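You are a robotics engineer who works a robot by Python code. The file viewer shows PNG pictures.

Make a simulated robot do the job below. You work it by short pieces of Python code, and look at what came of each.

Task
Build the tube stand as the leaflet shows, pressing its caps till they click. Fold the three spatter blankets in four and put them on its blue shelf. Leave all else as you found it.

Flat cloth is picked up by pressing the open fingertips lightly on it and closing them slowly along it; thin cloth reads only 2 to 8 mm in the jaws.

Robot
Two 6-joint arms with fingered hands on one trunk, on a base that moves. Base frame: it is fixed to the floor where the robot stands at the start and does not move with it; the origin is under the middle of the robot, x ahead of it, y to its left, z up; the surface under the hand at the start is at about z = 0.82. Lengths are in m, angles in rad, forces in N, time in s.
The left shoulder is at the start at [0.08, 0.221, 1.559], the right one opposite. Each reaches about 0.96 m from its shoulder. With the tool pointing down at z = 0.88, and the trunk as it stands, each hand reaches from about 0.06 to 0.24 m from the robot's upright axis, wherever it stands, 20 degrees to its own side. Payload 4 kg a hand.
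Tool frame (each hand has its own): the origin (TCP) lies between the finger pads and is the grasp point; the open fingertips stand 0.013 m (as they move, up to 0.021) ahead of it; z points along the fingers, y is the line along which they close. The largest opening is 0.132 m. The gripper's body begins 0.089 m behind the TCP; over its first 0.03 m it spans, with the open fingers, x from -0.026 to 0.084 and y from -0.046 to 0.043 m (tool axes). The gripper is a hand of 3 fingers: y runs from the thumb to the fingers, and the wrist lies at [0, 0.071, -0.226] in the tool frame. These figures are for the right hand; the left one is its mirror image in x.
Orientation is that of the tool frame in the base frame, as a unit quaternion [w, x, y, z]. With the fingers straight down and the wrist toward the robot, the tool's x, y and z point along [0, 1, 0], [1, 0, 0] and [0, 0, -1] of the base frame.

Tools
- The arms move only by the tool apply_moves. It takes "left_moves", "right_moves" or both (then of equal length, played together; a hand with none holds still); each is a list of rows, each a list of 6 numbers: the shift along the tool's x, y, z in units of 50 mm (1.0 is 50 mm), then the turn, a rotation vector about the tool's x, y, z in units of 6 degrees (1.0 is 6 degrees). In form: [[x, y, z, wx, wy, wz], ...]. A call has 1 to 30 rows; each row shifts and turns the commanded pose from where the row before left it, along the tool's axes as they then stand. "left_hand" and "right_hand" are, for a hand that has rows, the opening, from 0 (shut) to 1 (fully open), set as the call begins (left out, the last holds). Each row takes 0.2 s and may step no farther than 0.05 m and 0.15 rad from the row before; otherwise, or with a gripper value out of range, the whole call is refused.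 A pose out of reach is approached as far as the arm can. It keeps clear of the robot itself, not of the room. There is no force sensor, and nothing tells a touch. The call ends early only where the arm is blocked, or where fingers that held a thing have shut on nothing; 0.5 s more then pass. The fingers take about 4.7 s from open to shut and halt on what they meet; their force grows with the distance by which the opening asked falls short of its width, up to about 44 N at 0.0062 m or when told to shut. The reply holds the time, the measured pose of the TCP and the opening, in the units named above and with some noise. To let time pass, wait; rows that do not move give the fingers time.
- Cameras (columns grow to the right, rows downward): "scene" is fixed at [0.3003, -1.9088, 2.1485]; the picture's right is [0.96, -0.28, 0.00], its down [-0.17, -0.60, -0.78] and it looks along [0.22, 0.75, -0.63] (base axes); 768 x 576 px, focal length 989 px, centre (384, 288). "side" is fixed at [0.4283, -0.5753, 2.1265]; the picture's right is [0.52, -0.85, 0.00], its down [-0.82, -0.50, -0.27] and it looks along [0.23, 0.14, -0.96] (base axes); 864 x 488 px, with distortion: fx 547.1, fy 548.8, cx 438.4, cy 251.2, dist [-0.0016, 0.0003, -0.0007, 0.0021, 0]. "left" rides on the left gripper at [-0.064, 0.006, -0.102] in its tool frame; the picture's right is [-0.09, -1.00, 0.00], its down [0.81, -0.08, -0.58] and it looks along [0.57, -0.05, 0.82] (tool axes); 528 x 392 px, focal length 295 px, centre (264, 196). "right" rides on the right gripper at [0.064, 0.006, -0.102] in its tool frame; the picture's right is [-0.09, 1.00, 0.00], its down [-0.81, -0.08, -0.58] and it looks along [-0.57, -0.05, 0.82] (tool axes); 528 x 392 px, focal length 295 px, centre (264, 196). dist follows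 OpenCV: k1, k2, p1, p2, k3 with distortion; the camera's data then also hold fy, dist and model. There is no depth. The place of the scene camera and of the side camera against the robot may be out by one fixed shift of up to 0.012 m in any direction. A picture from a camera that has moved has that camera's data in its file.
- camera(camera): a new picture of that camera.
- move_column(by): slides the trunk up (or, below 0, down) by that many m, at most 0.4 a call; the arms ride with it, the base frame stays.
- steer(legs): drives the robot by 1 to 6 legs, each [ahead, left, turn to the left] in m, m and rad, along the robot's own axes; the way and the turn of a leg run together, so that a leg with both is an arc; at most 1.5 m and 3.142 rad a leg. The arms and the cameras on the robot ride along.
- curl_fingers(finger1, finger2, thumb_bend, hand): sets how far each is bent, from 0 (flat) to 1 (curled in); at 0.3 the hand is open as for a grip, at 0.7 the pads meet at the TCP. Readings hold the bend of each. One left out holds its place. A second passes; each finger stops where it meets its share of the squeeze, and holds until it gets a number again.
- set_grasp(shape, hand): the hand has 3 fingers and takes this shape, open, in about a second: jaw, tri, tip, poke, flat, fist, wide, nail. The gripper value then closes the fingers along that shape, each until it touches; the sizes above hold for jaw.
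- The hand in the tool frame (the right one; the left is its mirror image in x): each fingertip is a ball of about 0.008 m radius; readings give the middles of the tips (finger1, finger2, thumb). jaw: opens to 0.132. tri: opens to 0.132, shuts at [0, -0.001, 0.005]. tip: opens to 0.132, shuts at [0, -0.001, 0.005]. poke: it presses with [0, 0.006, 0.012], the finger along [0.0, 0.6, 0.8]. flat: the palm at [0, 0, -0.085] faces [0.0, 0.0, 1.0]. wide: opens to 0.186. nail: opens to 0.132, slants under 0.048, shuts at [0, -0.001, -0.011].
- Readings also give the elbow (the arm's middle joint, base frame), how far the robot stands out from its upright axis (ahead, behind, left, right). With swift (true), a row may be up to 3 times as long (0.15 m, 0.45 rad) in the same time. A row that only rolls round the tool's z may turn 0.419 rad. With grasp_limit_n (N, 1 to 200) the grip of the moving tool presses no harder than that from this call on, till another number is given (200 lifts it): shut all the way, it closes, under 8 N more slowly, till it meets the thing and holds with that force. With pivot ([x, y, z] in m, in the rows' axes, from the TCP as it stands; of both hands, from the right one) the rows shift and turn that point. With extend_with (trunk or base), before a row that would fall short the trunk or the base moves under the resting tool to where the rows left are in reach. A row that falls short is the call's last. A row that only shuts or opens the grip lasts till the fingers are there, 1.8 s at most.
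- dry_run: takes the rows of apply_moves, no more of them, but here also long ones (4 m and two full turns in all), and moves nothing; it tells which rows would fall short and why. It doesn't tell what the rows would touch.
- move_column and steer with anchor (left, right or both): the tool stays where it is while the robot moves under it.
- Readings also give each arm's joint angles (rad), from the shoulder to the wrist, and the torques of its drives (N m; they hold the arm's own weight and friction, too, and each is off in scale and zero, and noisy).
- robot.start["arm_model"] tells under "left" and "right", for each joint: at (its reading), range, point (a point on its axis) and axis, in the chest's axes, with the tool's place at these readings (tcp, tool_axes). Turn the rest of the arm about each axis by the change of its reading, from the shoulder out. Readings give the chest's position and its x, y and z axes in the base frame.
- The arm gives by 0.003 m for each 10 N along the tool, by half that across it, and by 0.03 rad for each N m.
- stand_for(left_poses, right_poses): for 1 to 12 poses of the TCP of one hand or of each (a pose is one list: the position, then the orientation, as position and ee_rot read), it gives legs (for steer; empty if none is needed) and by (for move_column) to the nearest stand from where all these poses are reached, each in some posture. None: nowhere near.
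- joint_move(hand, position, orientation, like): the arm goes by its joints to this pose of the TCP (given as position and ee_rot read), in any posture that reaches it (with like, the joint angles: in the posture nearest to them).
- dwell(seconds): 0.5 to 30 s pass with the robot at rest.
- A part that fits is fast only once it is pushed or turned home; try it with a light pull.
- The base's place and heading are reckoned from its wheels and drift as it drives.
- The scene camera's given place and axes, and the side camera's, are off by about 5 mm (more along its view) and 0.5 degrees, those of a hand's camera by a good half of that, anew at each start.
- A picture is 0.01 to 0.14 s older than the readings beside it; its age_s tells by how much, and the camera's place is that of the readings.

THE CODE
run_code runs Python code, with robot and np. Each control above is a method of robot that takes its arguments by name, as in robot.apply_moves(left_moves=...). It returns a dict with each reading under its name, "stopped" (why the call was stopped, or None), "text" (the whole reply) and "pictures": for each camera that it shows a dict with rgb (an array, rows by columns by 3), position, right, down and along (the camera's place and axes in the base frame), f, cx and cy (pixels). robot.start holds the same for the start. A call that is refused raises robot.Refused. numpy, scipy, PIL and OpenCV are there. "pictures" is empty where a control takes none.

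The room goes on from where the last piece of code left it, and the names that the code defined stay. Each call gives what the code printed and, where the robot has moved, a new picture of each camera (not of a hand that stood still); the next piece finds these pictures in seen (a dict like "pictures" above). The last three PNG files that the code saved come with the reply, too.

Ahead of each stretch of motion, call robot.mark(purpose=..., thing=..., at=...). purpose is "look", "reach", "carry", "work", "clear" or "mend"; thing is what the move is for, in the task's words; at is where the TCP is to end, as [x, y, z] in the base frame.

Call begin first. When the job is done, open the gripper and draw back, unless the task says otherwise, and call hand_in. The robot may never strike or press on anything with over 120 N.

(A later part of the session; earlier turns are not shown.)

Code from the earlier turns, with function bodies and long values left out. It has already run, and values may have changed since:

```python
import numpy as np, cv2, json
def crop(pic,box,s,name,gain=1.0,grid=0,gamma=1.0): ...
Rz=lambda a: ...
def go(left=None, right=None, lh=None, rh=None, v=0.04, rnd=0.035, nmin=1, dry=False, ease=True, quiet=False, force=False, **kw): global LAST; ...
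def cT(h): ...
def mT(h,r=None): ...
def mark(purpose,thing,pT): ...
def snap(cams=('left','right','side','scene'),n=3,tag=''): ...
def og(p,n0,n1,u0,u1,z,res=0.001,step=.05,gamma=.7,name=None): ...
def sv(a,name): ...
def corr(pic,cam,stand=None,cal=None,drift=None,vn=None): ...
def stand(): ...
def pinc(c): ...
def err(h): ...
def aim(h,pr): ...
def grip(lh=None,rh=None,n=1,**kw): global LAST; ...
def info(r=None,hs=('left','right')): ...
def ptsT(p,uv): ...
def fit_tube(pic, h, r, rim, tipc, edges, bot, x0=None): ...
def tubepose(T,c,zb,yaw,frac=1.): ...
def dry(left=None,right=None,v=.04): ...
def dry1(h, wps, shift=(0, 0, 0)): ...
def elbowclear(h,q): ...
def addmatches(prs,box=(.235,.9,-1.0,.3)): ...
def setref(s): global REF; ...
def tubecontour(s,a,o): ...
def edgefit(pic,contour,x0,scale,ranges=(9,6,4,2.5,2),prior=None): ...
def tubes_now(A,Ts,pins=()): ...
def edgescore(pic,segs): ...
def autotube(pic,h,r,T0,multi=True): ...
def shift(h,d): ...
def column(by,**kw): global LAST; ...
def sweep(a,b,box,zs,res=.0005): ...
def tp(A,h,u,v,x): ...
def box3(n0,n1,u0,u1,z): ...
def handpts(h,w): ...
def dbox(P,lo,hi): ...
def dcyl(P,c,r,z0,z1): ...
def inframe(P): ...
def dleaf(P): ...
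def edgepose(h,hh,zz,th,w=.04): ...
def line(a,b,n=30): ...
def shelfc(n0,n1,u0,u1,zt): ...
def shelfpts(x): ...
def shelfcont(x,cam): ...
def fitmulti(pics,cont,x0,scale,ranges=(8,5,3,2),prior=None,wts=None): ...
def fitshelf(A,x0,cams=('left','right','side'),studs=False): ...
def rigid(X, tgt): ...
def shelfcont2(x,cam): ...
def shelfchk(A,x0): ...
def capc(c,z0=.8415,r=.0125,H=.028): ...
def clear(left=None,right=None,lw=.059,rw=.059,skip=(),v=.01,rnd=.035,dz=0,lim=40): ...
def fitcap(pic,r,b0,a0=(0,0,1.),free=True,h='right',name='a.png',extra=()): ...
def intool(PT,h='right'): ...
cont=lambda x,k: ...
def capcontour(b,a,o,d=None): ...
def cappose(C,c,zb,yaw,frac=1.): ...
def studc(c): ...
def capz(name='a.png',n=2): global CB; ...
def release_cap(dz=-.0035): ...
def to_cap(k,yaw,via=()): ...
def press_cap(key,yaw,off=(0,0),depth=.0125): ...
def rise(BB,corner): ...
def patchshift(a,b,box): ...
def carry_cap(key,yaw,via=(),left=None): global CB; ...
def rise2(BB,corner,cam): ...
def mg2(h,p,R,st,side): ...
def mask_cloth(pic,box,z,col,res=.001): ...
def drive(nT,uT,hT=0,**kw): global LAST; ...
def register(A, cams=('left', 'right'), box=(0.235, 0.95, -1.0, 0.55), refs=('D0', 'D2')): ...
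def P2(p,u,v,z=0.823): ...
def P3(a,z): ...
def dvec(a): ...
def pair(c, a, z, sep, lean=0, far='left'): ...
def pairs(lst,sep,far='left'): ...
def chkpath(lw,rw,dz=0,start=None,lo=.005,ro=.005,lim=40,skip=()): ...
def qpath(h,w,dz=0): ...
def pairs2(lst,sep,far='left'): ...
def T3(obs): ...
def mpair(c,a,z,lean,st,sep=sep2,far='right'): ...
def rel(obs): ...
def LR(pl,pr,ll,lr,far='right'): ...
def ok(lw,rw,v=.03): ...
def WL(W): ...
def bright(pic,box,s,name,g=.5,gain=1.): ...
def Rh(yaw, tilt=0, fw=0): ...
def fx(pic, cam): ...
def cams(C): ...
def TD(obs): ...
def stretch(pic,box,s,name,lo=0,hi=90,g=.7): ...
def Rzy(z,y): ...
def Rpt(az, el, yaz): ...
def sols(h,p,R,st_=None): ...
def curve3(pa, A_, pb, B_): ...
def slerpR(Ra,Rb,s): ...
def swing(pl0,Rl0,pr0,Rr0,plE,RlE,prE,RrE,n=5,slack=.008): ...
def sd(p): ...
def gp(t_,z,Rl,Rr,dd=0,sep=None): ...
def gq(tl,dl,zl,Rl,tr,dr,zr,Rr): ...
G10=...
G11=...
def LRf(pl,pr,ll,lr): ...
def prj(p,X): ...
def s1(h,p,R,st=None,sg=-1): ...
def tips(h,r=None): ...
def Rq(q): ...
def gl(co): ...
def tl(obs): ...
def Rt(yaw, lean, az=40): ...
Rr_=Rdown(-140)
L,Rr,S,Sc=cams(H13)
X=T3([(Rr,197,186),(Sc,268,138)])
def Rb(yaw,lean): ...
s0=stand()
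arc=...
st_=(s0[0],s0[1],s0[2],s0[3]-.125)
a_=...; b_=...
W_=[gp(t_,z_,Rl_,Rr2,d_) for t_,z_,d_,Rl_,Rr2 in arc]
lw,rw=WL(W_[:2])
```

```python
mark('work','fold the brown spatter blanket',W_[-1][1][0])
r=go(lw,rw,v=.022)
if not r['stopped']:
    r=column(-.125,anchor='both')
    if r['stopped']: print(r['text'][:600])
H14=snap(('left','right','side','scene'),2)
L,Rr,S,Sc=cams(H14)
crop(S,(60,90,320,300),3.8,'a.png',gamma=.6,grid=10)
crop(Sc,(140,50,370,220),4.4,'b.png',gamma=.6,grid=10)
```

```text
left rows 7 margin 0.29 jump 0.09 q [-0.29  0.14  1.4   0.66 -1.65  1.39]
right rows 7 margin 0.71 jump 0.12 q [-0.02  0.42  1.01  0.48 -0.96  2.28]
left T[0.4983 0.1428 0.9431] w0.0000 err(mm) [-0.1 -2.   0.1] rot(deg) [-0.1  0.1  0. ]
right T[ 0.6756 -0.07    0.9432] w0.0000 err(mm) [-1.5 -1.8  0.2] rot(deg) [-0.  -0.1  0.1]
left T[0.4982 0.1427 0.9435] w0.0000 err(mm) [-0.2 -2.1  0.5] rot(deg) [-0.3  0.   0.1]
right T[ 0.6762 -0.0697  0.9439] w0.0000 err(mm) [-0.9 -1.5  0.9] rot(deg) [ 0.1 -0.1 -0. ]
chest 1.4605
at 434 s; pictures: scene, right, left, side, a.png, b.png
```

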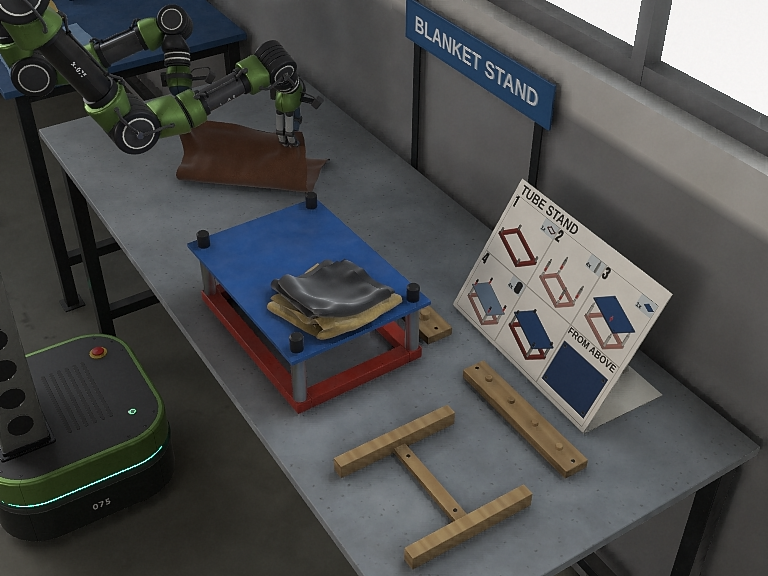

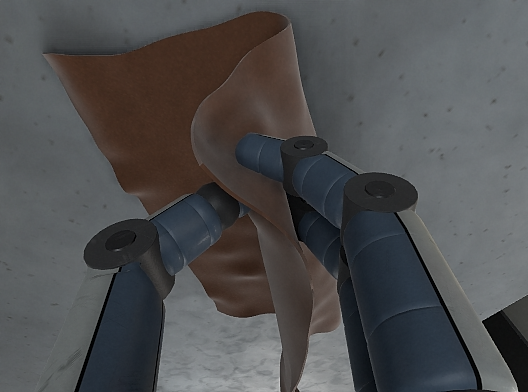

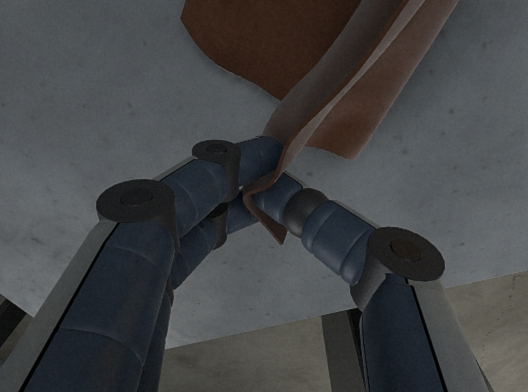

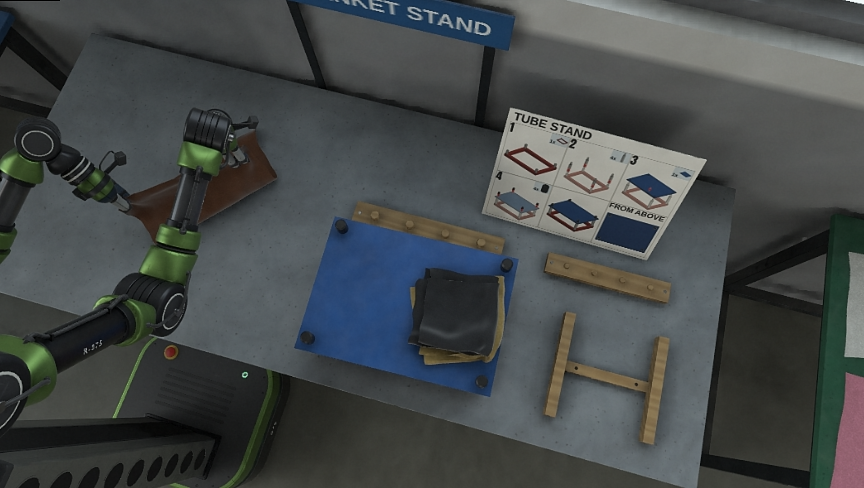

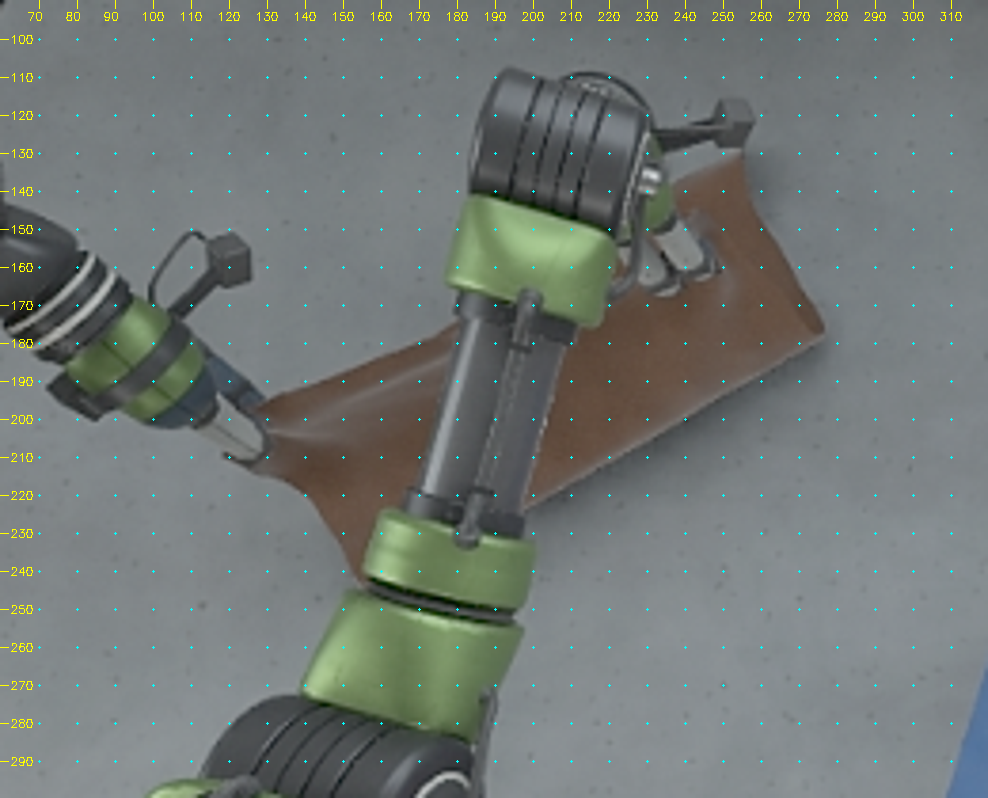

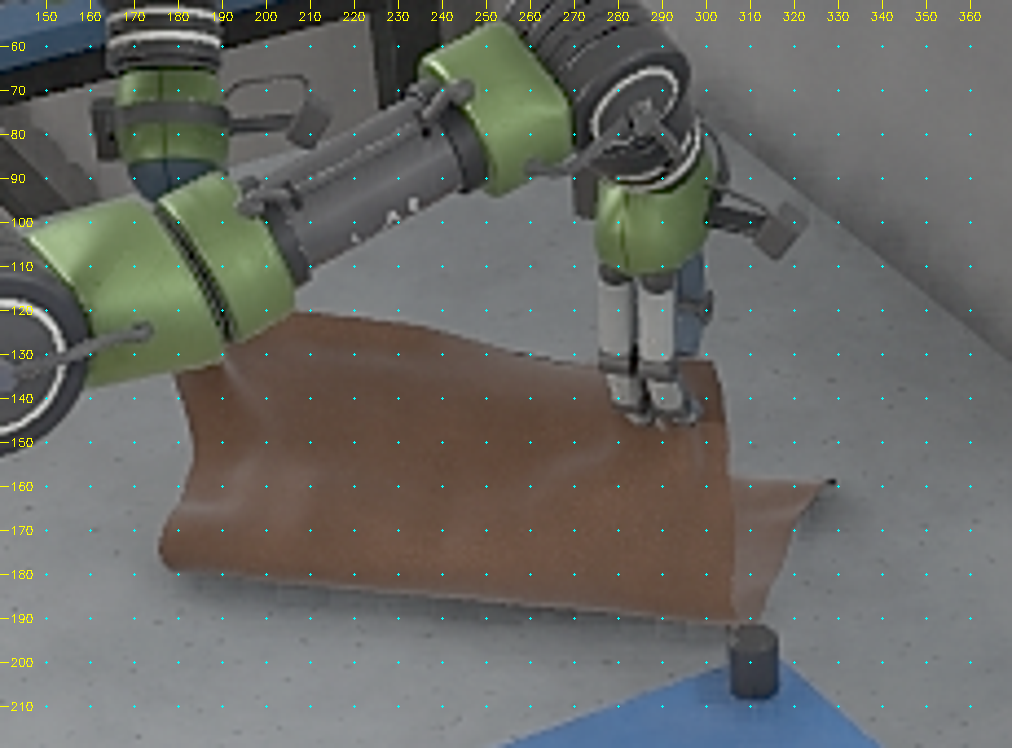

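```python
X=T3([(S,255,131),(Sc,329,159),(Rr,43,54)]); print('BR',X,sd(X[0]))
X=T3([(L,182,19),(Rr,219,311)]); print('BL',X,sd(X[0]))
for nm,(u_,v_) in dict(l0=(182,19),l1=(200,51),l2=(225,70),l3=(278,98),l4=(310,146),l5=(353,158),l6=(455,5)).items():
    p_=P2(L,u_,v_,.828); print(nm,p_,sd(p_))
for nm,(u_,v_) in dict(r0=(43,54),r1=(125,53),r2=(190,30),r3=(280,13),r4=(80,115),r5=(125,190),r6=(188,266),r7=(219,311),r8=(272,313),r9=(340,328)).items():
    p_=P2(Rr,u_,v_,.83); print(nm,p_,sd(p_))
X=T3([(S,276,177),(Sc,311,190),(Rr,286,16)]); print('spineR',X,sd(X[0]))
X=T3([(L,353,158),(Sc,177,177)]); print('spineL',X,sd(X[0]))
for h in('left','right'): print(h,sd(mT(h)[0]))
```

```text
BR (array([ 0.8007, -0.0213,  0.8339]), array([2.6, 0.1, 2.7])) t 0.145 d 0.249
BL (array([0.5659, 0.175 , 0.8237]), array([0.1, 0.1])) t 0.091 d -0.053
l0 [0.5658 0.174  0.828 ] t 0.090 d -0.052
l1 [0.5455 0.1721 0.828 ] t 0.074 d -0.064
l2 [0.5288 0.1617 0.828 ] t 0.054 d -0.066
l3 [0.498  0.1343 0.828 ] t 0.013 d -0.065
l4 [0.4541 0.1236 0.828 ] t -0.028 d -0.085
l5 [0.4319 0.0945 0.828 ] t -0.063 d -0.077
l6 [0.5116 0.0158 0.828 ] t -0.053 d 0.034
r0 [ 0.805  -0.0181  0.83  ] t 0.150 d 0.249
r1 [ 0.7622 -0.0478  0.83  ] t 0.098 d 0.244
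r2 [ 0.7334 -0.0834  0.83  ] t 0.053 d 0.253
r3 [ 0.6915 -0.1233  0.83  ] t -0.004 d 0.256
r4 [0.7744 0.0101 0.83  ] t 0.145 d 0.208
r5 [0.7248 0.0561 0.83  ] t 0.136 d 0.140
r6 [0.6371 0.1141 0.83  ] t 0.107 d 0.040
r7 [0.57   0.1666 0.83  ] t 0.089 d -0.044
r8 [0.5116 0.1376 0.83  ] t 0.026 d -0.059
r9 [0.4129 0.1193 0.83  ] t -0.062 d -0.108
spineR (array([ 0.6906, -0.1247,  0.8364]), array([1.2, 2.9, 2.4])) t -0.006 d 0.257
spineL (array([0.4378, 0.0949, 0.8366]), array([1., 1.])) t -0.058 d -0.074
left t 0.019 d -0.072
right t 0.018 d 0.206
at 434 s; pictures: none, as the robot has not moved
```

```python
for lean in(0,4,8):
    (a_,Ra),(b_,Rb_)=gq(.070,-.034,.85,Rt(62,-12,50),.120,.2395,.85,Rt(-132,-lean,50))
    print(lean,s1('left',a_,Ra),'|',s1('right',b_,Rb_))
W_=[gq(.05,-.048,.905,Rt(63,-5,50),.078,.228,.905,Rt(-135,-4,50)),gq(.068,-.036,.868,Rt(62,-10,50),.114,.2385,.868,Rt(-133,-2,50)),gq(.071,-.034,.851,Rt(62,-12,50),.121,.2395,.852,Rt(-132,0,50))]
lw,rw=WL(W_); qpath('left',lw); qpath('right',rw); clear(lw,rw,.005,.005); print(ok(lw,rw,.018))
```

```text
0 m0.22 ec0.34 [-0.17  0.4   1.07  0.85 -1.79  1.31] | none
4 m0.22 ec0.34 [-0.17  0.4   1.07  0.85 -1.79  1.31] | none
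8 m0.22 ec0.34 [-0.17  0.4   1.07  0.85 -1.79  1.31] | none
   left [0.537 0.145 0.905] [-0.22  0.28  1.44  0.79 -1.88  1.5 ] m 0.13 ec 0.30
   left [0.559 0.147 0.868] [-0.17  0.37  1.17  0.83 -1.82  1.36] m 0.18 ec 0.33
   left [0.563 0.148 0.851] [-0.16  0.41  1.05  0.85 -1.79  1.3 ] m 0.22 ec 0.34
   right [ 0.736 -0.049  0.905] [-0.05  0.6   0.97  0.45 -1.12  2.3 ] m 0.70 ec 0.40
   right [ 0.771 -0.033  0.868] [-0.06  0.82  0.45  0.6  -0.85  2.08] m 0.42 ec 0.46
  none [ 0.7766 -0.0297  0.852 ]
left margin 0.08 jump 0.06 elbow 0.259 {'table': (14.0, 0.94, 9.0)}
right margin -9 jump 9 elbow 0.349 {'table': (17.5, 0.94, 9.0)}
hand-hand 152
dry: OK 9
True
at 434 s; pictures: scene, side
```

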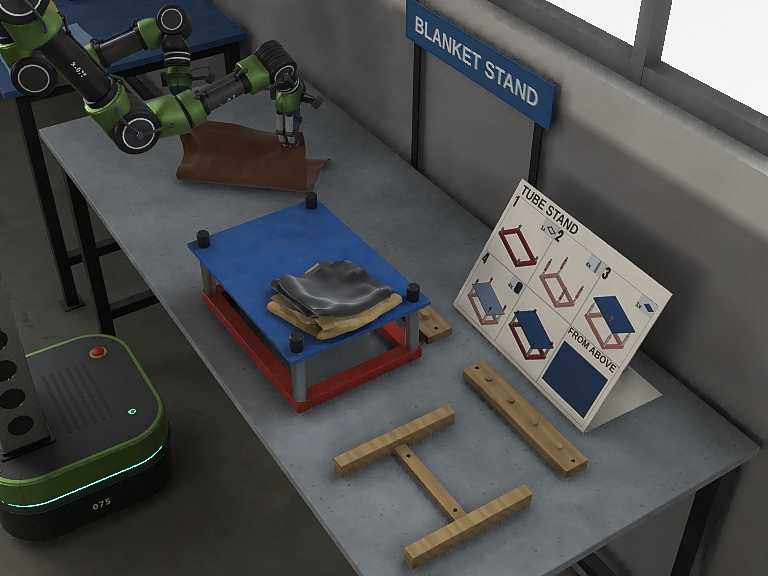

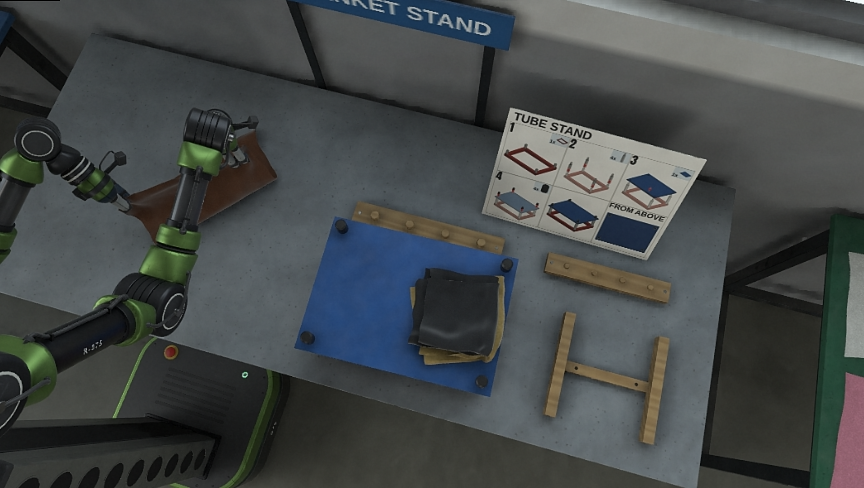

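```python
W_=[gq(.05,-.048,.915,Rt(63,-5,50),.078,.228,.915,Rt(-135,-4,50)),gq(.070,-.034,.884,Rt(62,-11,50),.119,.2395,.885,Rt(-132,-3,50))]
lw,rw=WL(W_); qpath('left',lw); qpath('right',rw)
if ok(lw,rw,.018):
    mark('work','fold the brown spatter blanket',rw[-1][0]-[0,0,.033])
    r=go(lw,rw,v=.018)
    if not r['stopped']: column(-.033)
H15=snap(('left','right','side','scene'),2)
L,Rr,S,Sc=cams(H15)
crop(S,(90,80,320,280),4.2,'a.png',gamma=.6,grid=10)
crop(Sc,(160,90,370,220),4.8,'b.png',gamma=.6,grid=10)
```

```text
left [0.537 0.145 0.915] [-0.22  0.28  1.47  0.8  -1.9   1.53] m 0.11 ec 0.30
   left [0.562 0.147 0.884] [-0.16  0.38  1.19  0.85 -1.86  1.39] m 0.15 ec 0.33
   right [ 0.736 -0.049  0.915] [-0.05  0.59  1.01  0.44 -1.14  2.32] m 0.68 ec 0.40
   right [ 0.775 -0.031  0.885] [-0.06  0.83  0.49  0.56 -0.9   2.12] m 0.45 ec 0.46
dry: OK 8
left rows 8 margin 0.08 jump 0.1 q [-0.16  0.38  1.19  0.85 -1.86  1.39]
right rows 8 margin 0.45 jump 0.17 q [-0.06  0.83  0.49  0.56 -0.9   2.12]
left T[0.5621 0.1447 0.8846] w0.0000 err(mm) [ 0.4 -2.3  0.6] rot(deg) [-0.   0.1  0.3]
right T[ 0.7753 -0.0328  0.8854] w0.0000 err(mm) [ 0.1 -1.8  0.4] rot(deg) [-0.   0.   0.2]
left T[0.5618 0.1452 0.8518] w0.0000 err(mm) [ 0.1 -1.8  1.8] rot(deg) [-0.   0.1  0.3]
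right T[ 0.7744 -0.0326  0.8524] w0.0000 err(mm) [-0.7 -1.6  1.4] rot(deg) [ 0.1 -0.   0.2]
chest 1.4265
at 439 s; pictures: scene, right, left, side, a.png, b.png
```

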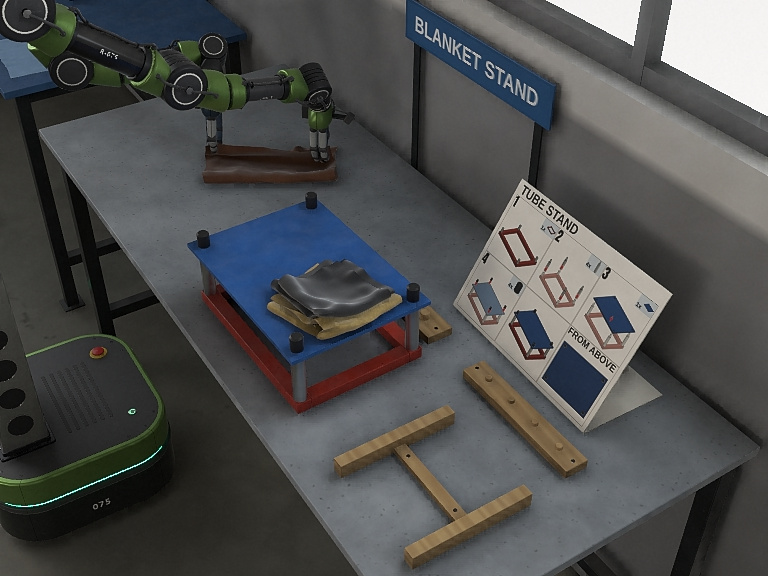

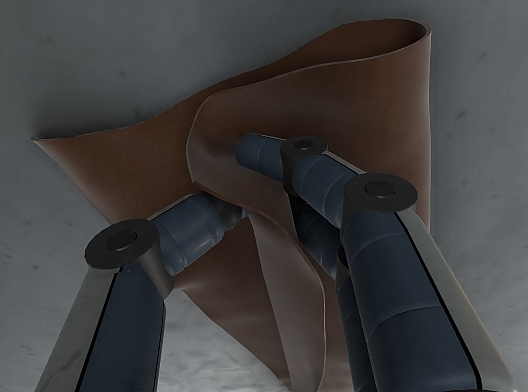

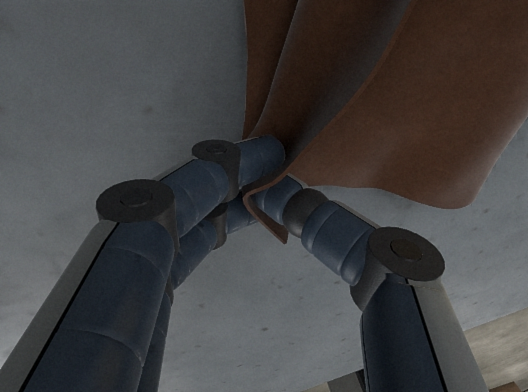

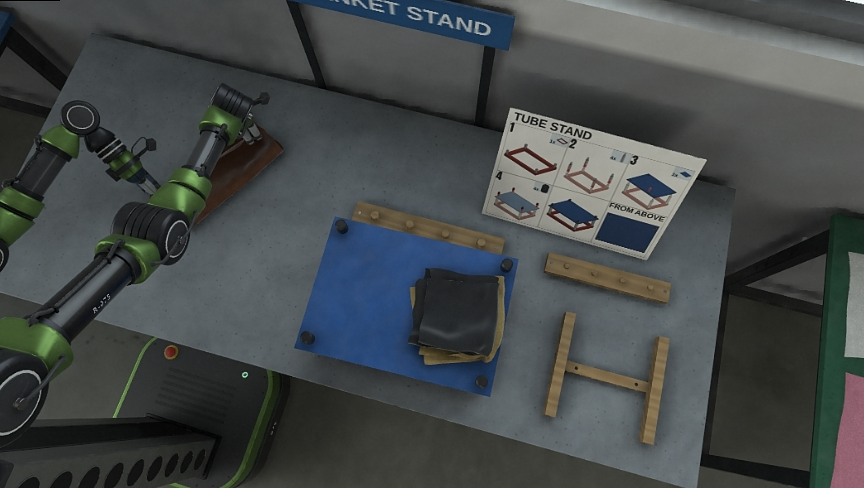

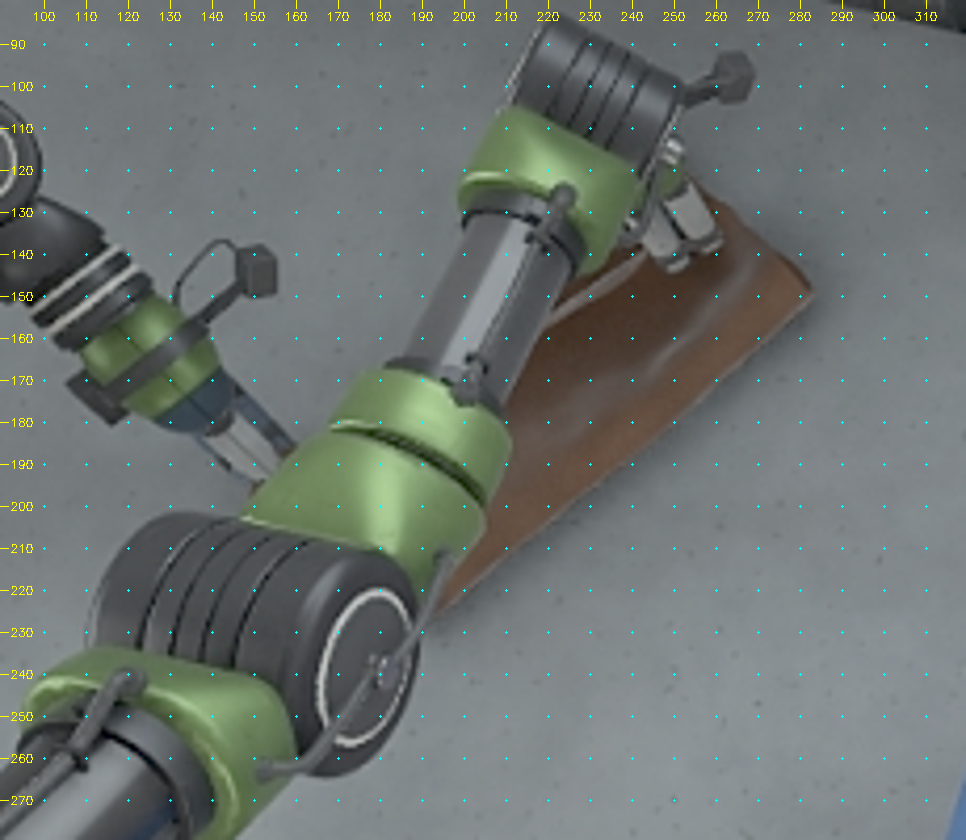

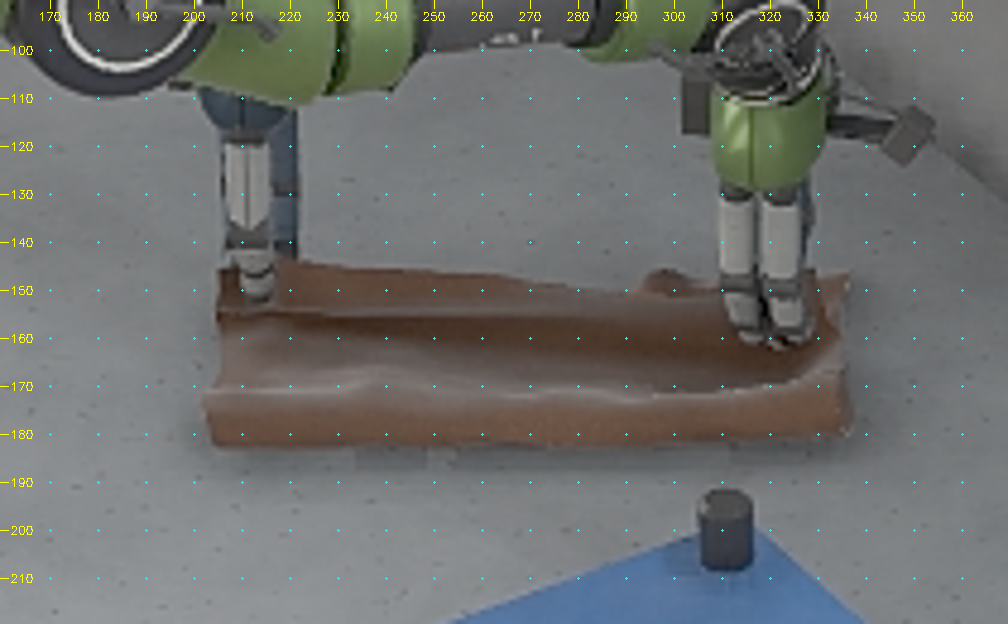

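```python
X=T3([(Sc,336.5,146.5),(Rr,32,139)]); print('BR',X,sd(X[0]))
p_=P2(Rr,32,139,.834); print('BR',p_,sd(p_))
for nm,(u_,v_) in dict(r1=(100,131),r2=(200,93),r3=(340,27),r5=(108,220),r6=(185,292),r7=(245,345),r8=(290,388)).items():
    p_=P2(Rr,u_,v_,.83); print(nm,p_,sd(p_))
for nm,(u_,v_) in dict(l0=(244,0),l1=(247,70),l2=(243,135),l3=(305,184),l4=(375,189),l5=(468,205),l6=(527,115)).items():
    p_=P2(L,u_,v_,.83); print(nm,p_,sd(p_))
X=T3([(S,283,149),(Sc,337,175),(Rr,430,30)]); print('spineR',X,sd(X[0]))
X=T3([(L,470,203),(Sc,203,177)]); print('spineL',X,sd(X[0]))
X=T3([(Rr,192,180),(Sc,329,145.5)]); print('TR',X,sd(X[0]))
for h in('left','right'): print(h,sd(mT(h)[0]))
bright(L,(150,0,528,300),2.6,'a.png',g=.55)
bright(Rr,(0,0,528,392),1.9,'b.png',g=.55)
```

```text
BR (array([0.8542, 0.0308, 0.8266]), array([2.7, 2.7])) t 0.219 d 0.243
BR [0.854  0.0224 0.834 ] t 0.214 d 0.249
r1 [0.8352 0.0032 0.83  ] t 0.187 d 0.252
r2 [ 0.8128 -0.0386  0.83  ] t 0.143 d 0.270
r3 [ 0.7885 -0.0929  0.83  ] t 0.089 d 0.296
r5 [0.8099 0.0471 0.83  ] t 0.196 d 0.202
r6 [0.7451 0.0717 0.83  ] t 0.162 d 0.142
r7 [0.6716 0.0973 0.83  ] t 0.122 d 0.075
r8 [0.5872 0.1297 0.83  ] t 0.078 d -0.004
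l0 [0.6189 0.1245 0.83  ] t 0.099 d 0.020
l1 [0.5987 0.1325 0.83  ] t 0.089 d 0.001
l2 [0.5753 0.1448 0.83  ] t 0.079 d -0.024
l3 [0.5364 0.128  0.83  ] t 0.038 d -0.036
l4 [0.5132 0.0941 0.83  ] t -0.001 d -0.025
l5 [0.4675 0.0394 0.83  ] t -0.071 d -0.012
l6 [0.5194 0.0127 0.83  ] t -0.049 d 0.042
spineR (array([ 0.7692, -0.1136,  0.8436]), array([3.2, 3.5, 2.1])) t 0.061 d 0.299
spineL (array([0.489 , 0.0499, 0.8439]), array([0.2, 0.2])) t -0.048 d -0.006
TR (array([ 0.8007, -0.027 ,  0.8746]), array([2., 2.])) t 0.141 d 0.253
left t 0.069 d -0.033
right t 0.117 d 0.240
at 439 s; pictures: a.png, b.png
```

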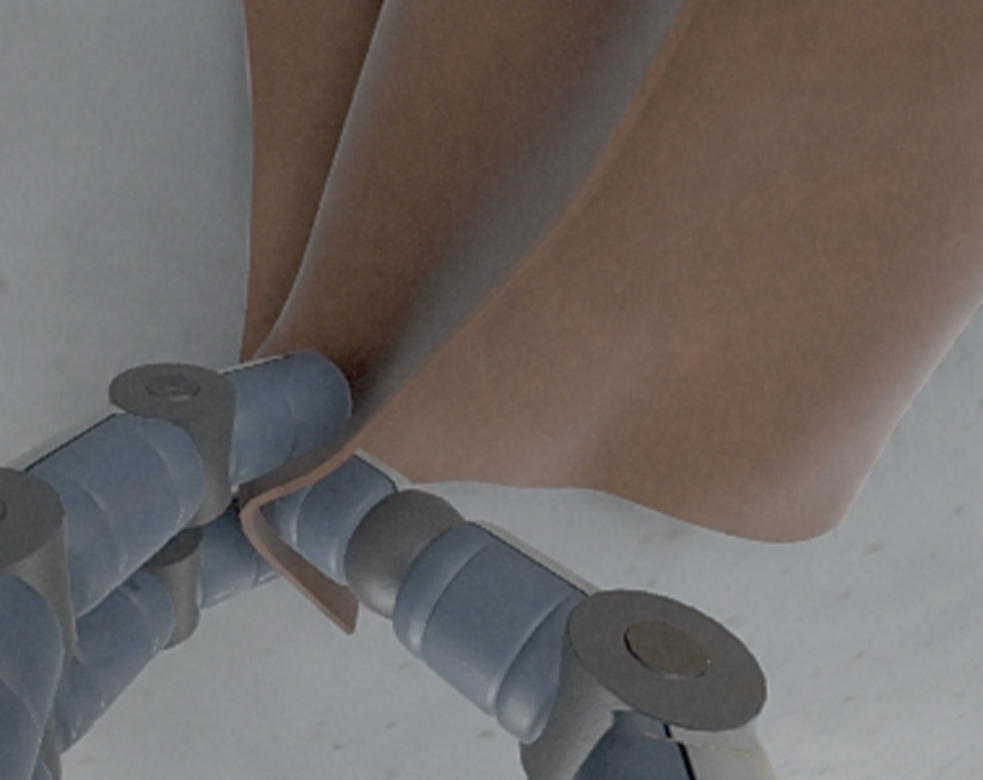

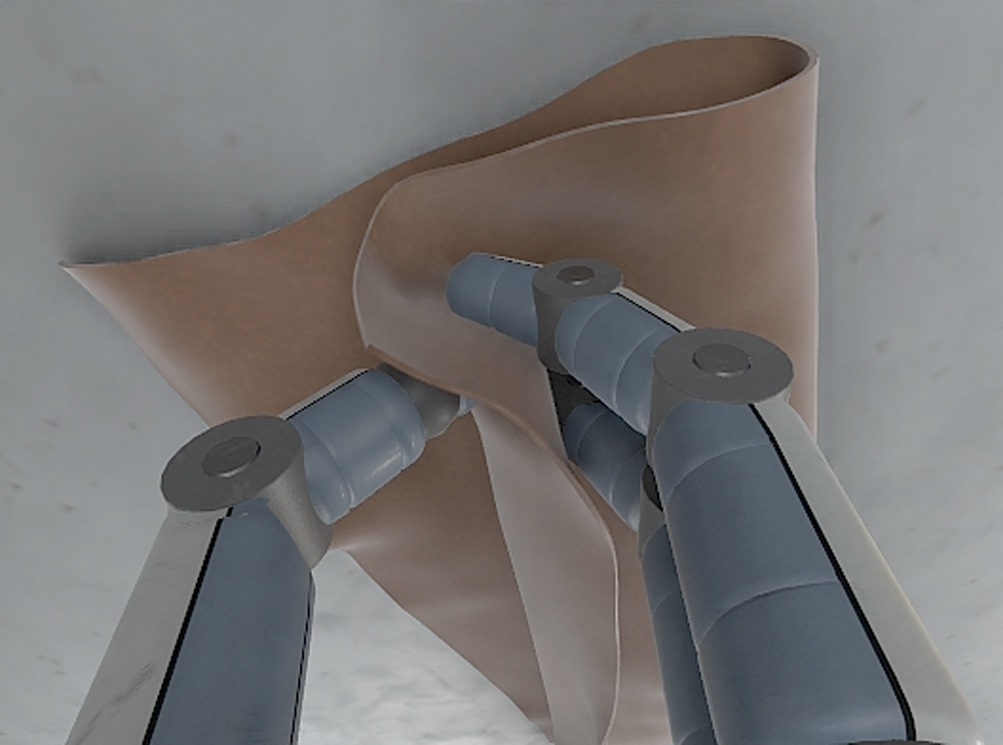

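```python
def mk(p,n0,n1,u0,u1,z,pts,res=.0008):
    a=og(p,n0,n1,u0,u1,z,res=res,gamma=.45)
    for q in pts: cv2.circle(a,(int((u1-q[1])/res),int((n1-q[0])/res)),4,(255,0,0),1)
    return a
pts=[mT(h,G10['r'])[0] for h in('left','right')]
row=[mk(corr(G11[h],h),.25,.68,-.08,.36,.835,pts) for h in('left','right')]
sv(np.hstack(row),'a.png')
row=[mk(corr(G10[h],h),.25,.68,-.08,.36,.83,pts) for h in('left','right')]
sv(np.hstack(row),'b.png')
```

```text
at 439 s; pictures: a.png, b.png
```

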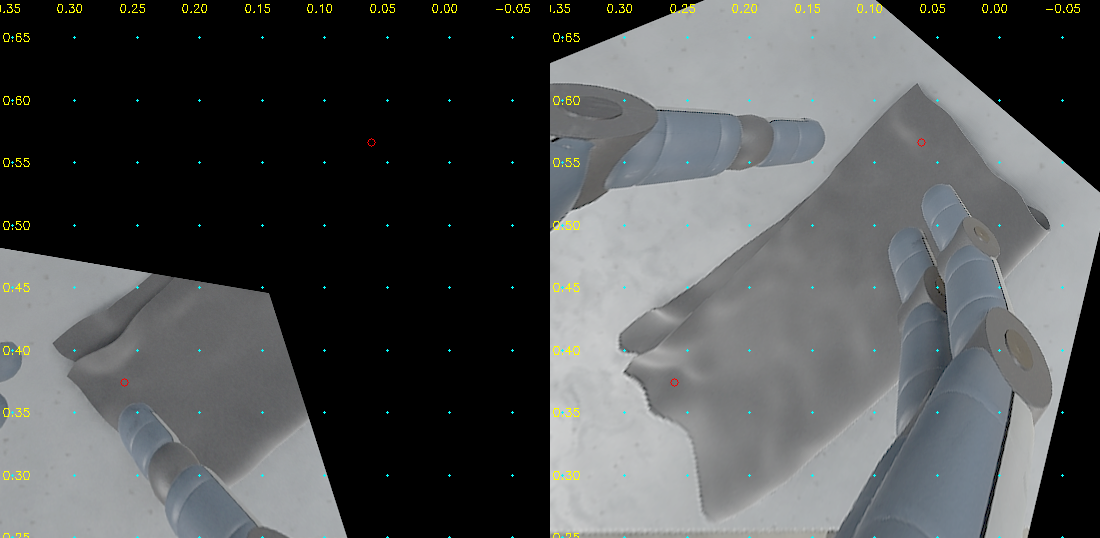

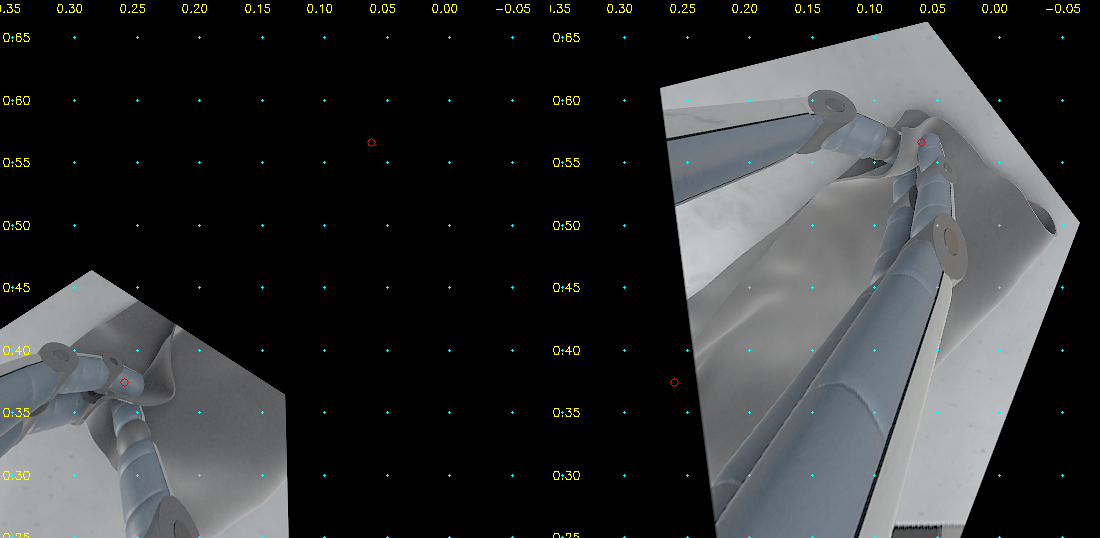

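```python
fB=np.r_[dvec(60),0]; eB=np.r_[dvec(-30),0]; up=np.array([0,0,1.])
(pl0,Rl0),(pr0,Rr0)=cT('left'),cT('right')
l1=(pl0+.010*fB+.003*up,Rl0); r1=(pr0+.014*fB+.004*up,Rt(-132,1,50))
lw2=[(l1[0]+.025*fB+.004*up,Rt(64,-6,50)),(l1[0]+.04*fB+.03*up,Rt(70,-2,50)),(l1[0]+.045*fB+.085*up,Rt(80,0,50))]
rw2=[(r1[0]+.025*fB+.004*up,Rt(-132,6,50)),(r1[0]+.038*fB+.03*up,Rt(-130,7,50)),(r1[0]+.03*fB+.09*up-.01*eB,Rt(-122,6,50))]
qpath('left',[l1]+lw2); qpath('right',[r1]+rw2)
clear([l1]+lw2,[r1]+rw2,.025,.025)
print(ok([l1]+lw2,[r1]+rw2,.02))
```

```text
left [0.567 0.156 0.853] [-0.15  0.39  1.19  0.85 -1.87  1.38] m 0.13 ec 0.34
   left [0.579 0.177 0.857] [-0.13  0.38  1.24  0.78 -1.86  1.39] m 0.14 ec 0.34
   left [0.587 0.19  0.883] [-0.13  0.35  1.38  0.74 -1.85  1.52] m 0.15 ec 0.33
   left [0.589 0.195 0.938] [-0.13  0.34  1.58  0.73 -1.86  1.75] m 0.14 ec 0.32
   right [ 0.782 -0.019  0.855] [-0.06  0.8   0.54  0.63 -0.89  2.09] m 0.51 ec 0.45
   right [0.795 0.003 0.859] [-0.08  0.82  0.5   0.74 -0.83  2.01] m 0.47 ec 0.46
   right [0.801 0.014 0.885] [-0.09  0.8   0.6   0.72 -0.9   2.05] m 0.56 ec 0.45
   right [0.788 0.012 0.945] [-0.08  0.74  0.9   0.67 -1.17  2.09] m 0.84 ec 0.44
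left margin 0.14 jump 0.04 elbow 0.322 {'table': (11.9, 0.0, 9.0)}
right margin 0.47 jump 0.1 elbow 0.438 {'table': (17.5, 0.0, 0.0)}
hand-hand 152
dry: OK 9
True
at 439 s; pictures: scene, side
```

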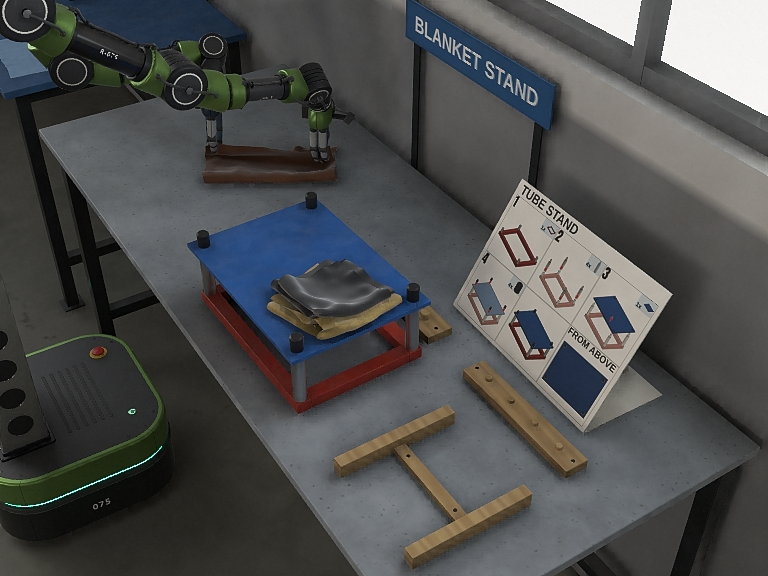

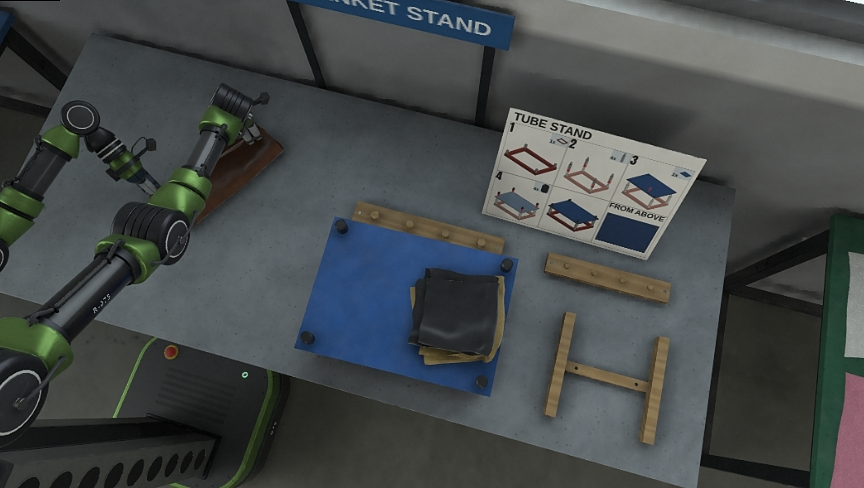

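```python
lw2=[(l1[0]+.03*fB+.002*up,Rt(64,-6,50)),(l1[0]+.048*fB+.022*up,Rt(70,-1,50)),(l1[0]+.05*fB+.085*up,Rt(80,0,50))]
rw2=[(r1[0]+.03*fB+.002*up,Rt(-132,8,50)),(r1[0]+.046*fB+.022*up,Rt(-130,10,50)),(r1[0]+.035*fB+.09*up-.01*eB,Rt(-122,7,50))]
qpath('right',rw2)
mark('work','fold the brown spatter blanket',r1[0])
go([l1],[r1],v=.008,ease=False)
mark('clear','brown spatter blanket',rw2[-1][0])
grip(.17,.17)
go(lw2,rw2,v=.02,rnd=.015)
H16=snap(('left','right','side','scene'),3)
L,Rr,S,Sc=cams(H16)
sv(np.hstack([og(L,.45,.90,-.16,.25,.836,res=.0008,gamma=.55),og(Rr,.45,.90,-.16,.25,.836,res=.0008,gamma=.55)]),'a.png')
crop(Sc,(170,100,370,210),5,'b.png',gamma=.6,grid=10)
```

```text
right [0.797 0.007 0.857] [-0.07  0.81  0.49  0.79 -0.8   1.97] m 0.46 ec 0.45
   right [0.805 0.021 0.877] [-0.08  0.81  0.55  0.81 -0.84  1.96] m 0.51 ec 0.45
   right [0.791 0.016 0.945] [-0.08  0.74  0.89  0.68 -1.15  2.08] m 0.85 ec 0.44
left rows 3 margin 0.13 jump 0.03 q [-0.15  0.39  1.19  0.85 -1.87  1.38]
right rows 3 margin 0.48 jump 0.09 q [-0.06  0.8   0.54  0.63 -0.89  2.09]
left T[0.5675 0.1536 0.8541] w0.0000 err(mm) [ 0.8 -2.1  1.1] rot(deg) [-0.   0.1  0.3]
right T[ 0.782  -0.0208  0.8558] w0.0000 err(mm) [-0.1 -2.   0.8] rot(deg) [ 0.2 -0.   0.2]
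left T[0.5669 0.1541 0.8539] w0.0218 err(mm) [ 0.2 -1.6  0.9] rot(deg) [-0.1  0.3  0.3]
right T[ 0.7816 -0.0207  0.8569] w0.0215 err(mm) [-0.5 -1.9  1.9] rot(deg) [-0.1 -0.   0.2]
left rows 9 margin 0.14 jump 0.08 q [-0.12  0.34  1.57  0.74 -1.87  1.75]
right rows 9 margin 0.48 jump 0.11 q [-0.08  0.74  0.9   0.68 -1.16  2.08]
left T[0.5913 0.1974 0.9392] w0.0218 err(mm) [-0.5 -1.6  1.2] rot(deg) [-0.1  0.1 -0.1]
right T[0.7902 0.0147 0.9472] w0.0215 err(mm) [-0.8 -1.7  2.2] rot(deg) [-0.1 -0.1 -0.1]
at 445 s; pictures: scene, right, left, side, a.png, b.png
```

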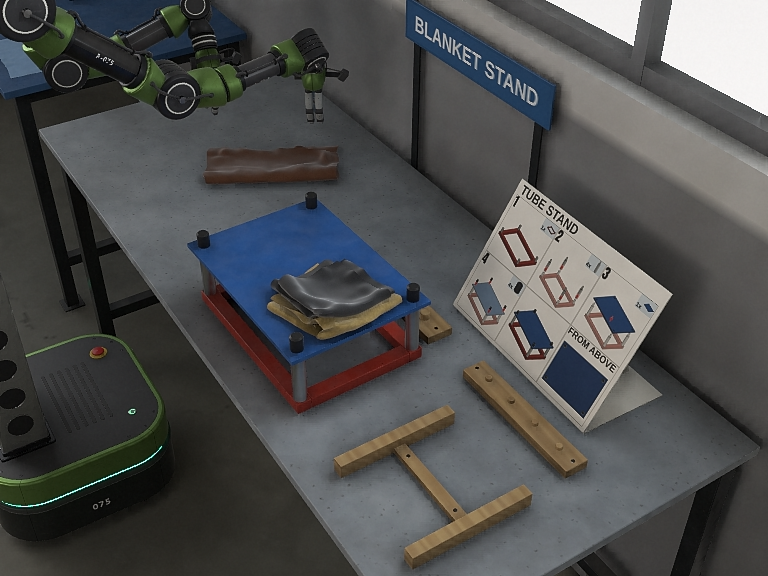

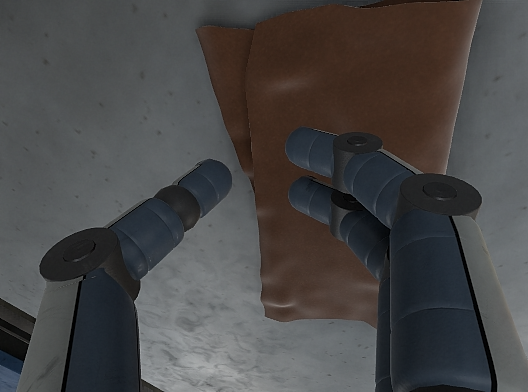

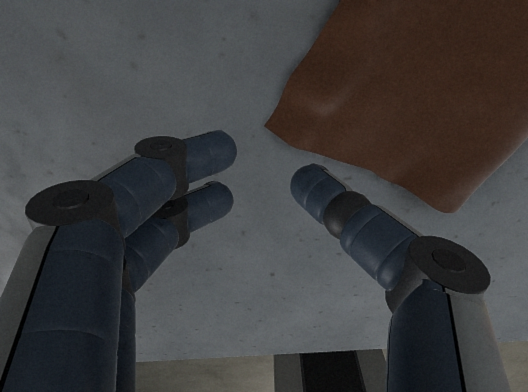

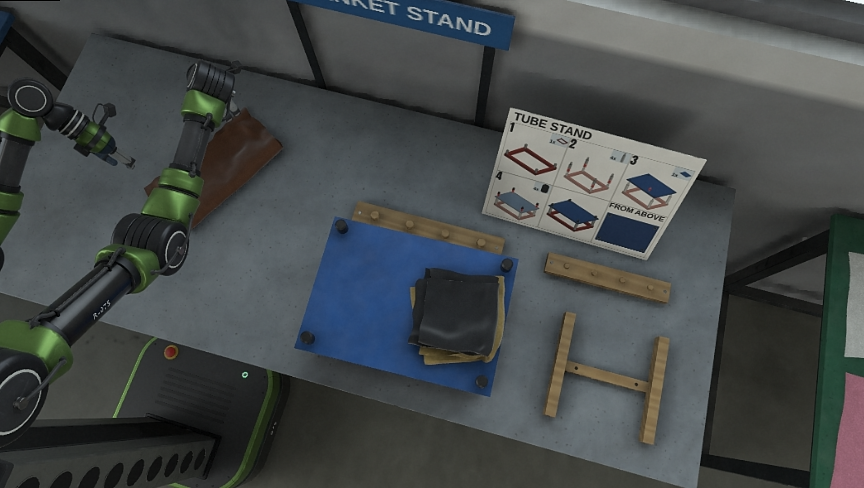

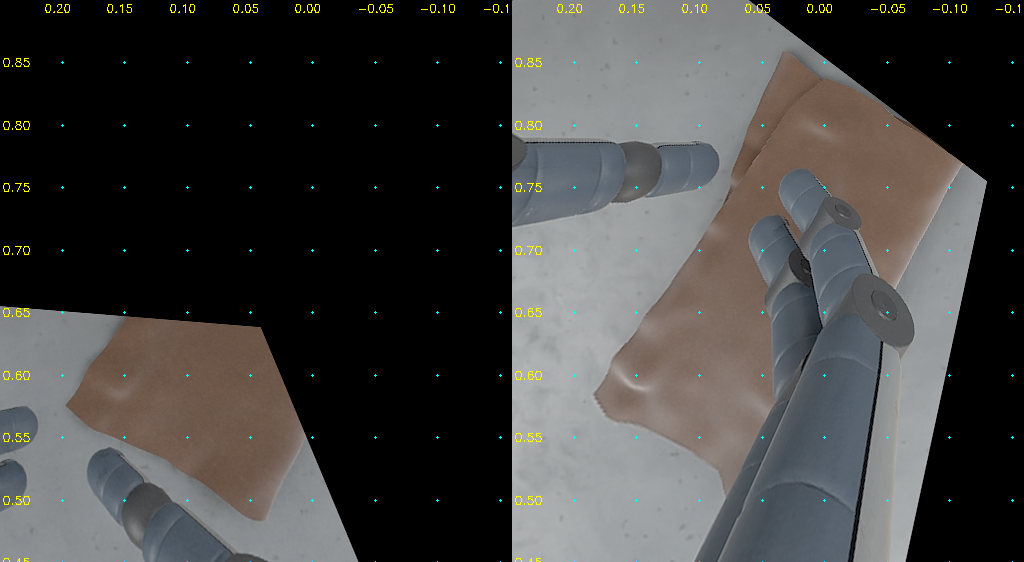

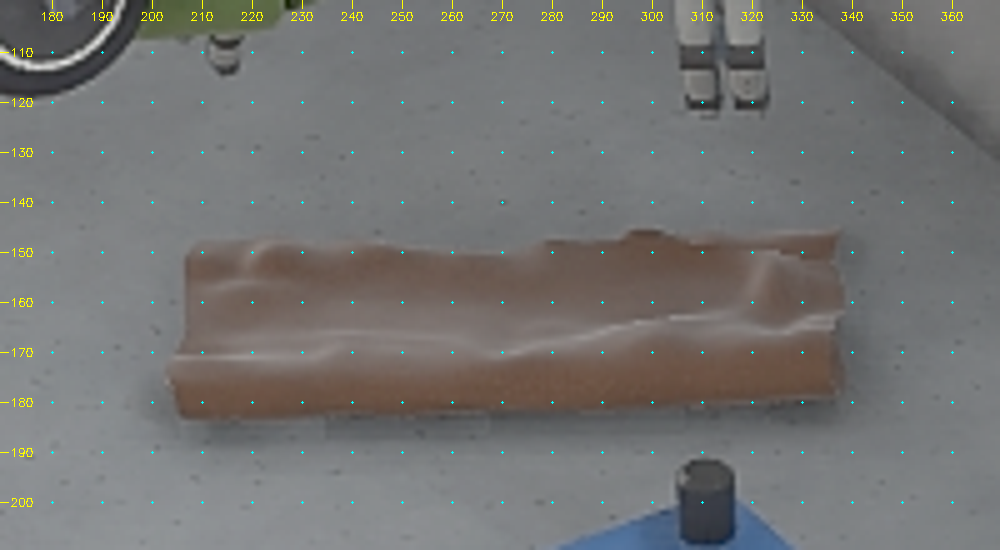

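```python
print('TL',T3([(L,265,126),(Rr,265,317),(Sc,207.5,149)]))
print('BR',T3([(Rr,196,29),(Sc,337.5,146)]),'TR',T3([(Rr,256,24),(Sc,337,153)]))
print('A',T3([(L,452,212),(Sc,204,178)]),'B',T3([(S,283.5,147),(Sc,338,175)]))
print('spine',[P2(S,*q,.84)[:2] for q in[(283,149),(260,168),(240,185),(220,203),(197,225)]])
print('edge',[P2(Rr,*q,.836)[:2] for q in[(246,100),(252,170),(256,200),(259,230),(261,270)]])
def p2(c,a,z,sep,ll=0,lr=0,yl=0,yr=0):
    (pl,Rl),(pr,Rr2)=pair(c,a,z,sep,ll,'left')[0],pair(c,a,z,sep,lr,'left')[1]
    return (pl,Rz(np.radians(yl))@Rl),(pr,Rz(np.radians(yr))@Rr2)
c2=np.array([.6655,.0275])-.006*dvec(-30); 
for yl in(0,-8,-14):
    (a_,Ra),(b_,Rb_)=p2(c2,60,.8335,.12,yl=yl); print(a_,b_,s1('left',a_,Ra),'|',s1('right',b_,Rb_))
```

```text
TL (array([0.5671, 0.1994, 0.8219]), array([3.4, 0.7, 3.3]))
BR (array([0.8592, 0.0371, 0.8243]), array([1.3, 1.3])) TR (array([0.837 , 0.001 , 0.8288]), array([0.7, 0.7]))
A (array([0.4899, 0.0461, 0.8427]), array([0., 0.])) B (array([ 0.7719, -0.117 ,  0.8469]), array([1.2, 1.2]))
spine [array([ 0.7678, -0.1144]), array([ 0.7014, -0.0767]), array([ 0.6436, -0.045 ]), array([ 0.5843, -0.0149]), array([0.5143, 0.0177])]
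edge [array([0.8042, 0.035 ]), array([0.7561, 0.068 ]), array([0.7299, 0.0844]), array([0.7003, 0.104 ]), array([0.6543, 0.1373])]
[0.6903 0.0825 0.8335] [ 0.6303 -0.0215  0.8335] m0.05 ec0.35 [-0.39  0.51  1.    0.12 -0.82  2.95] | m-0.00 ec0.40 [-0.1   0.59  0.85  0.43 -2.01  0.7 ]
[0.6903 0.0825 0.8335] [ 0.6303 -0.0215  0.8335] m0.26 ec0.35 [-0.37  0.52  0.98  0.26 -0.84  2.74] | m-0.00 ec0.40 [-0.1   0.59  0.85  0.43 -2.01  0.7 ]
[0.6903 0.0825 0.8335] [ 0.6303 -0.0215  0.8335] m0.41 ec0.36 [-0.36  0.53  0.97  0.35 -0.87  2.59] | m-0.00 ec0.40 [-0.1   0.59  0.85  0.43 -2.01  0.7 ]
at 445 s; pictures: none, as the robot has not moved
```

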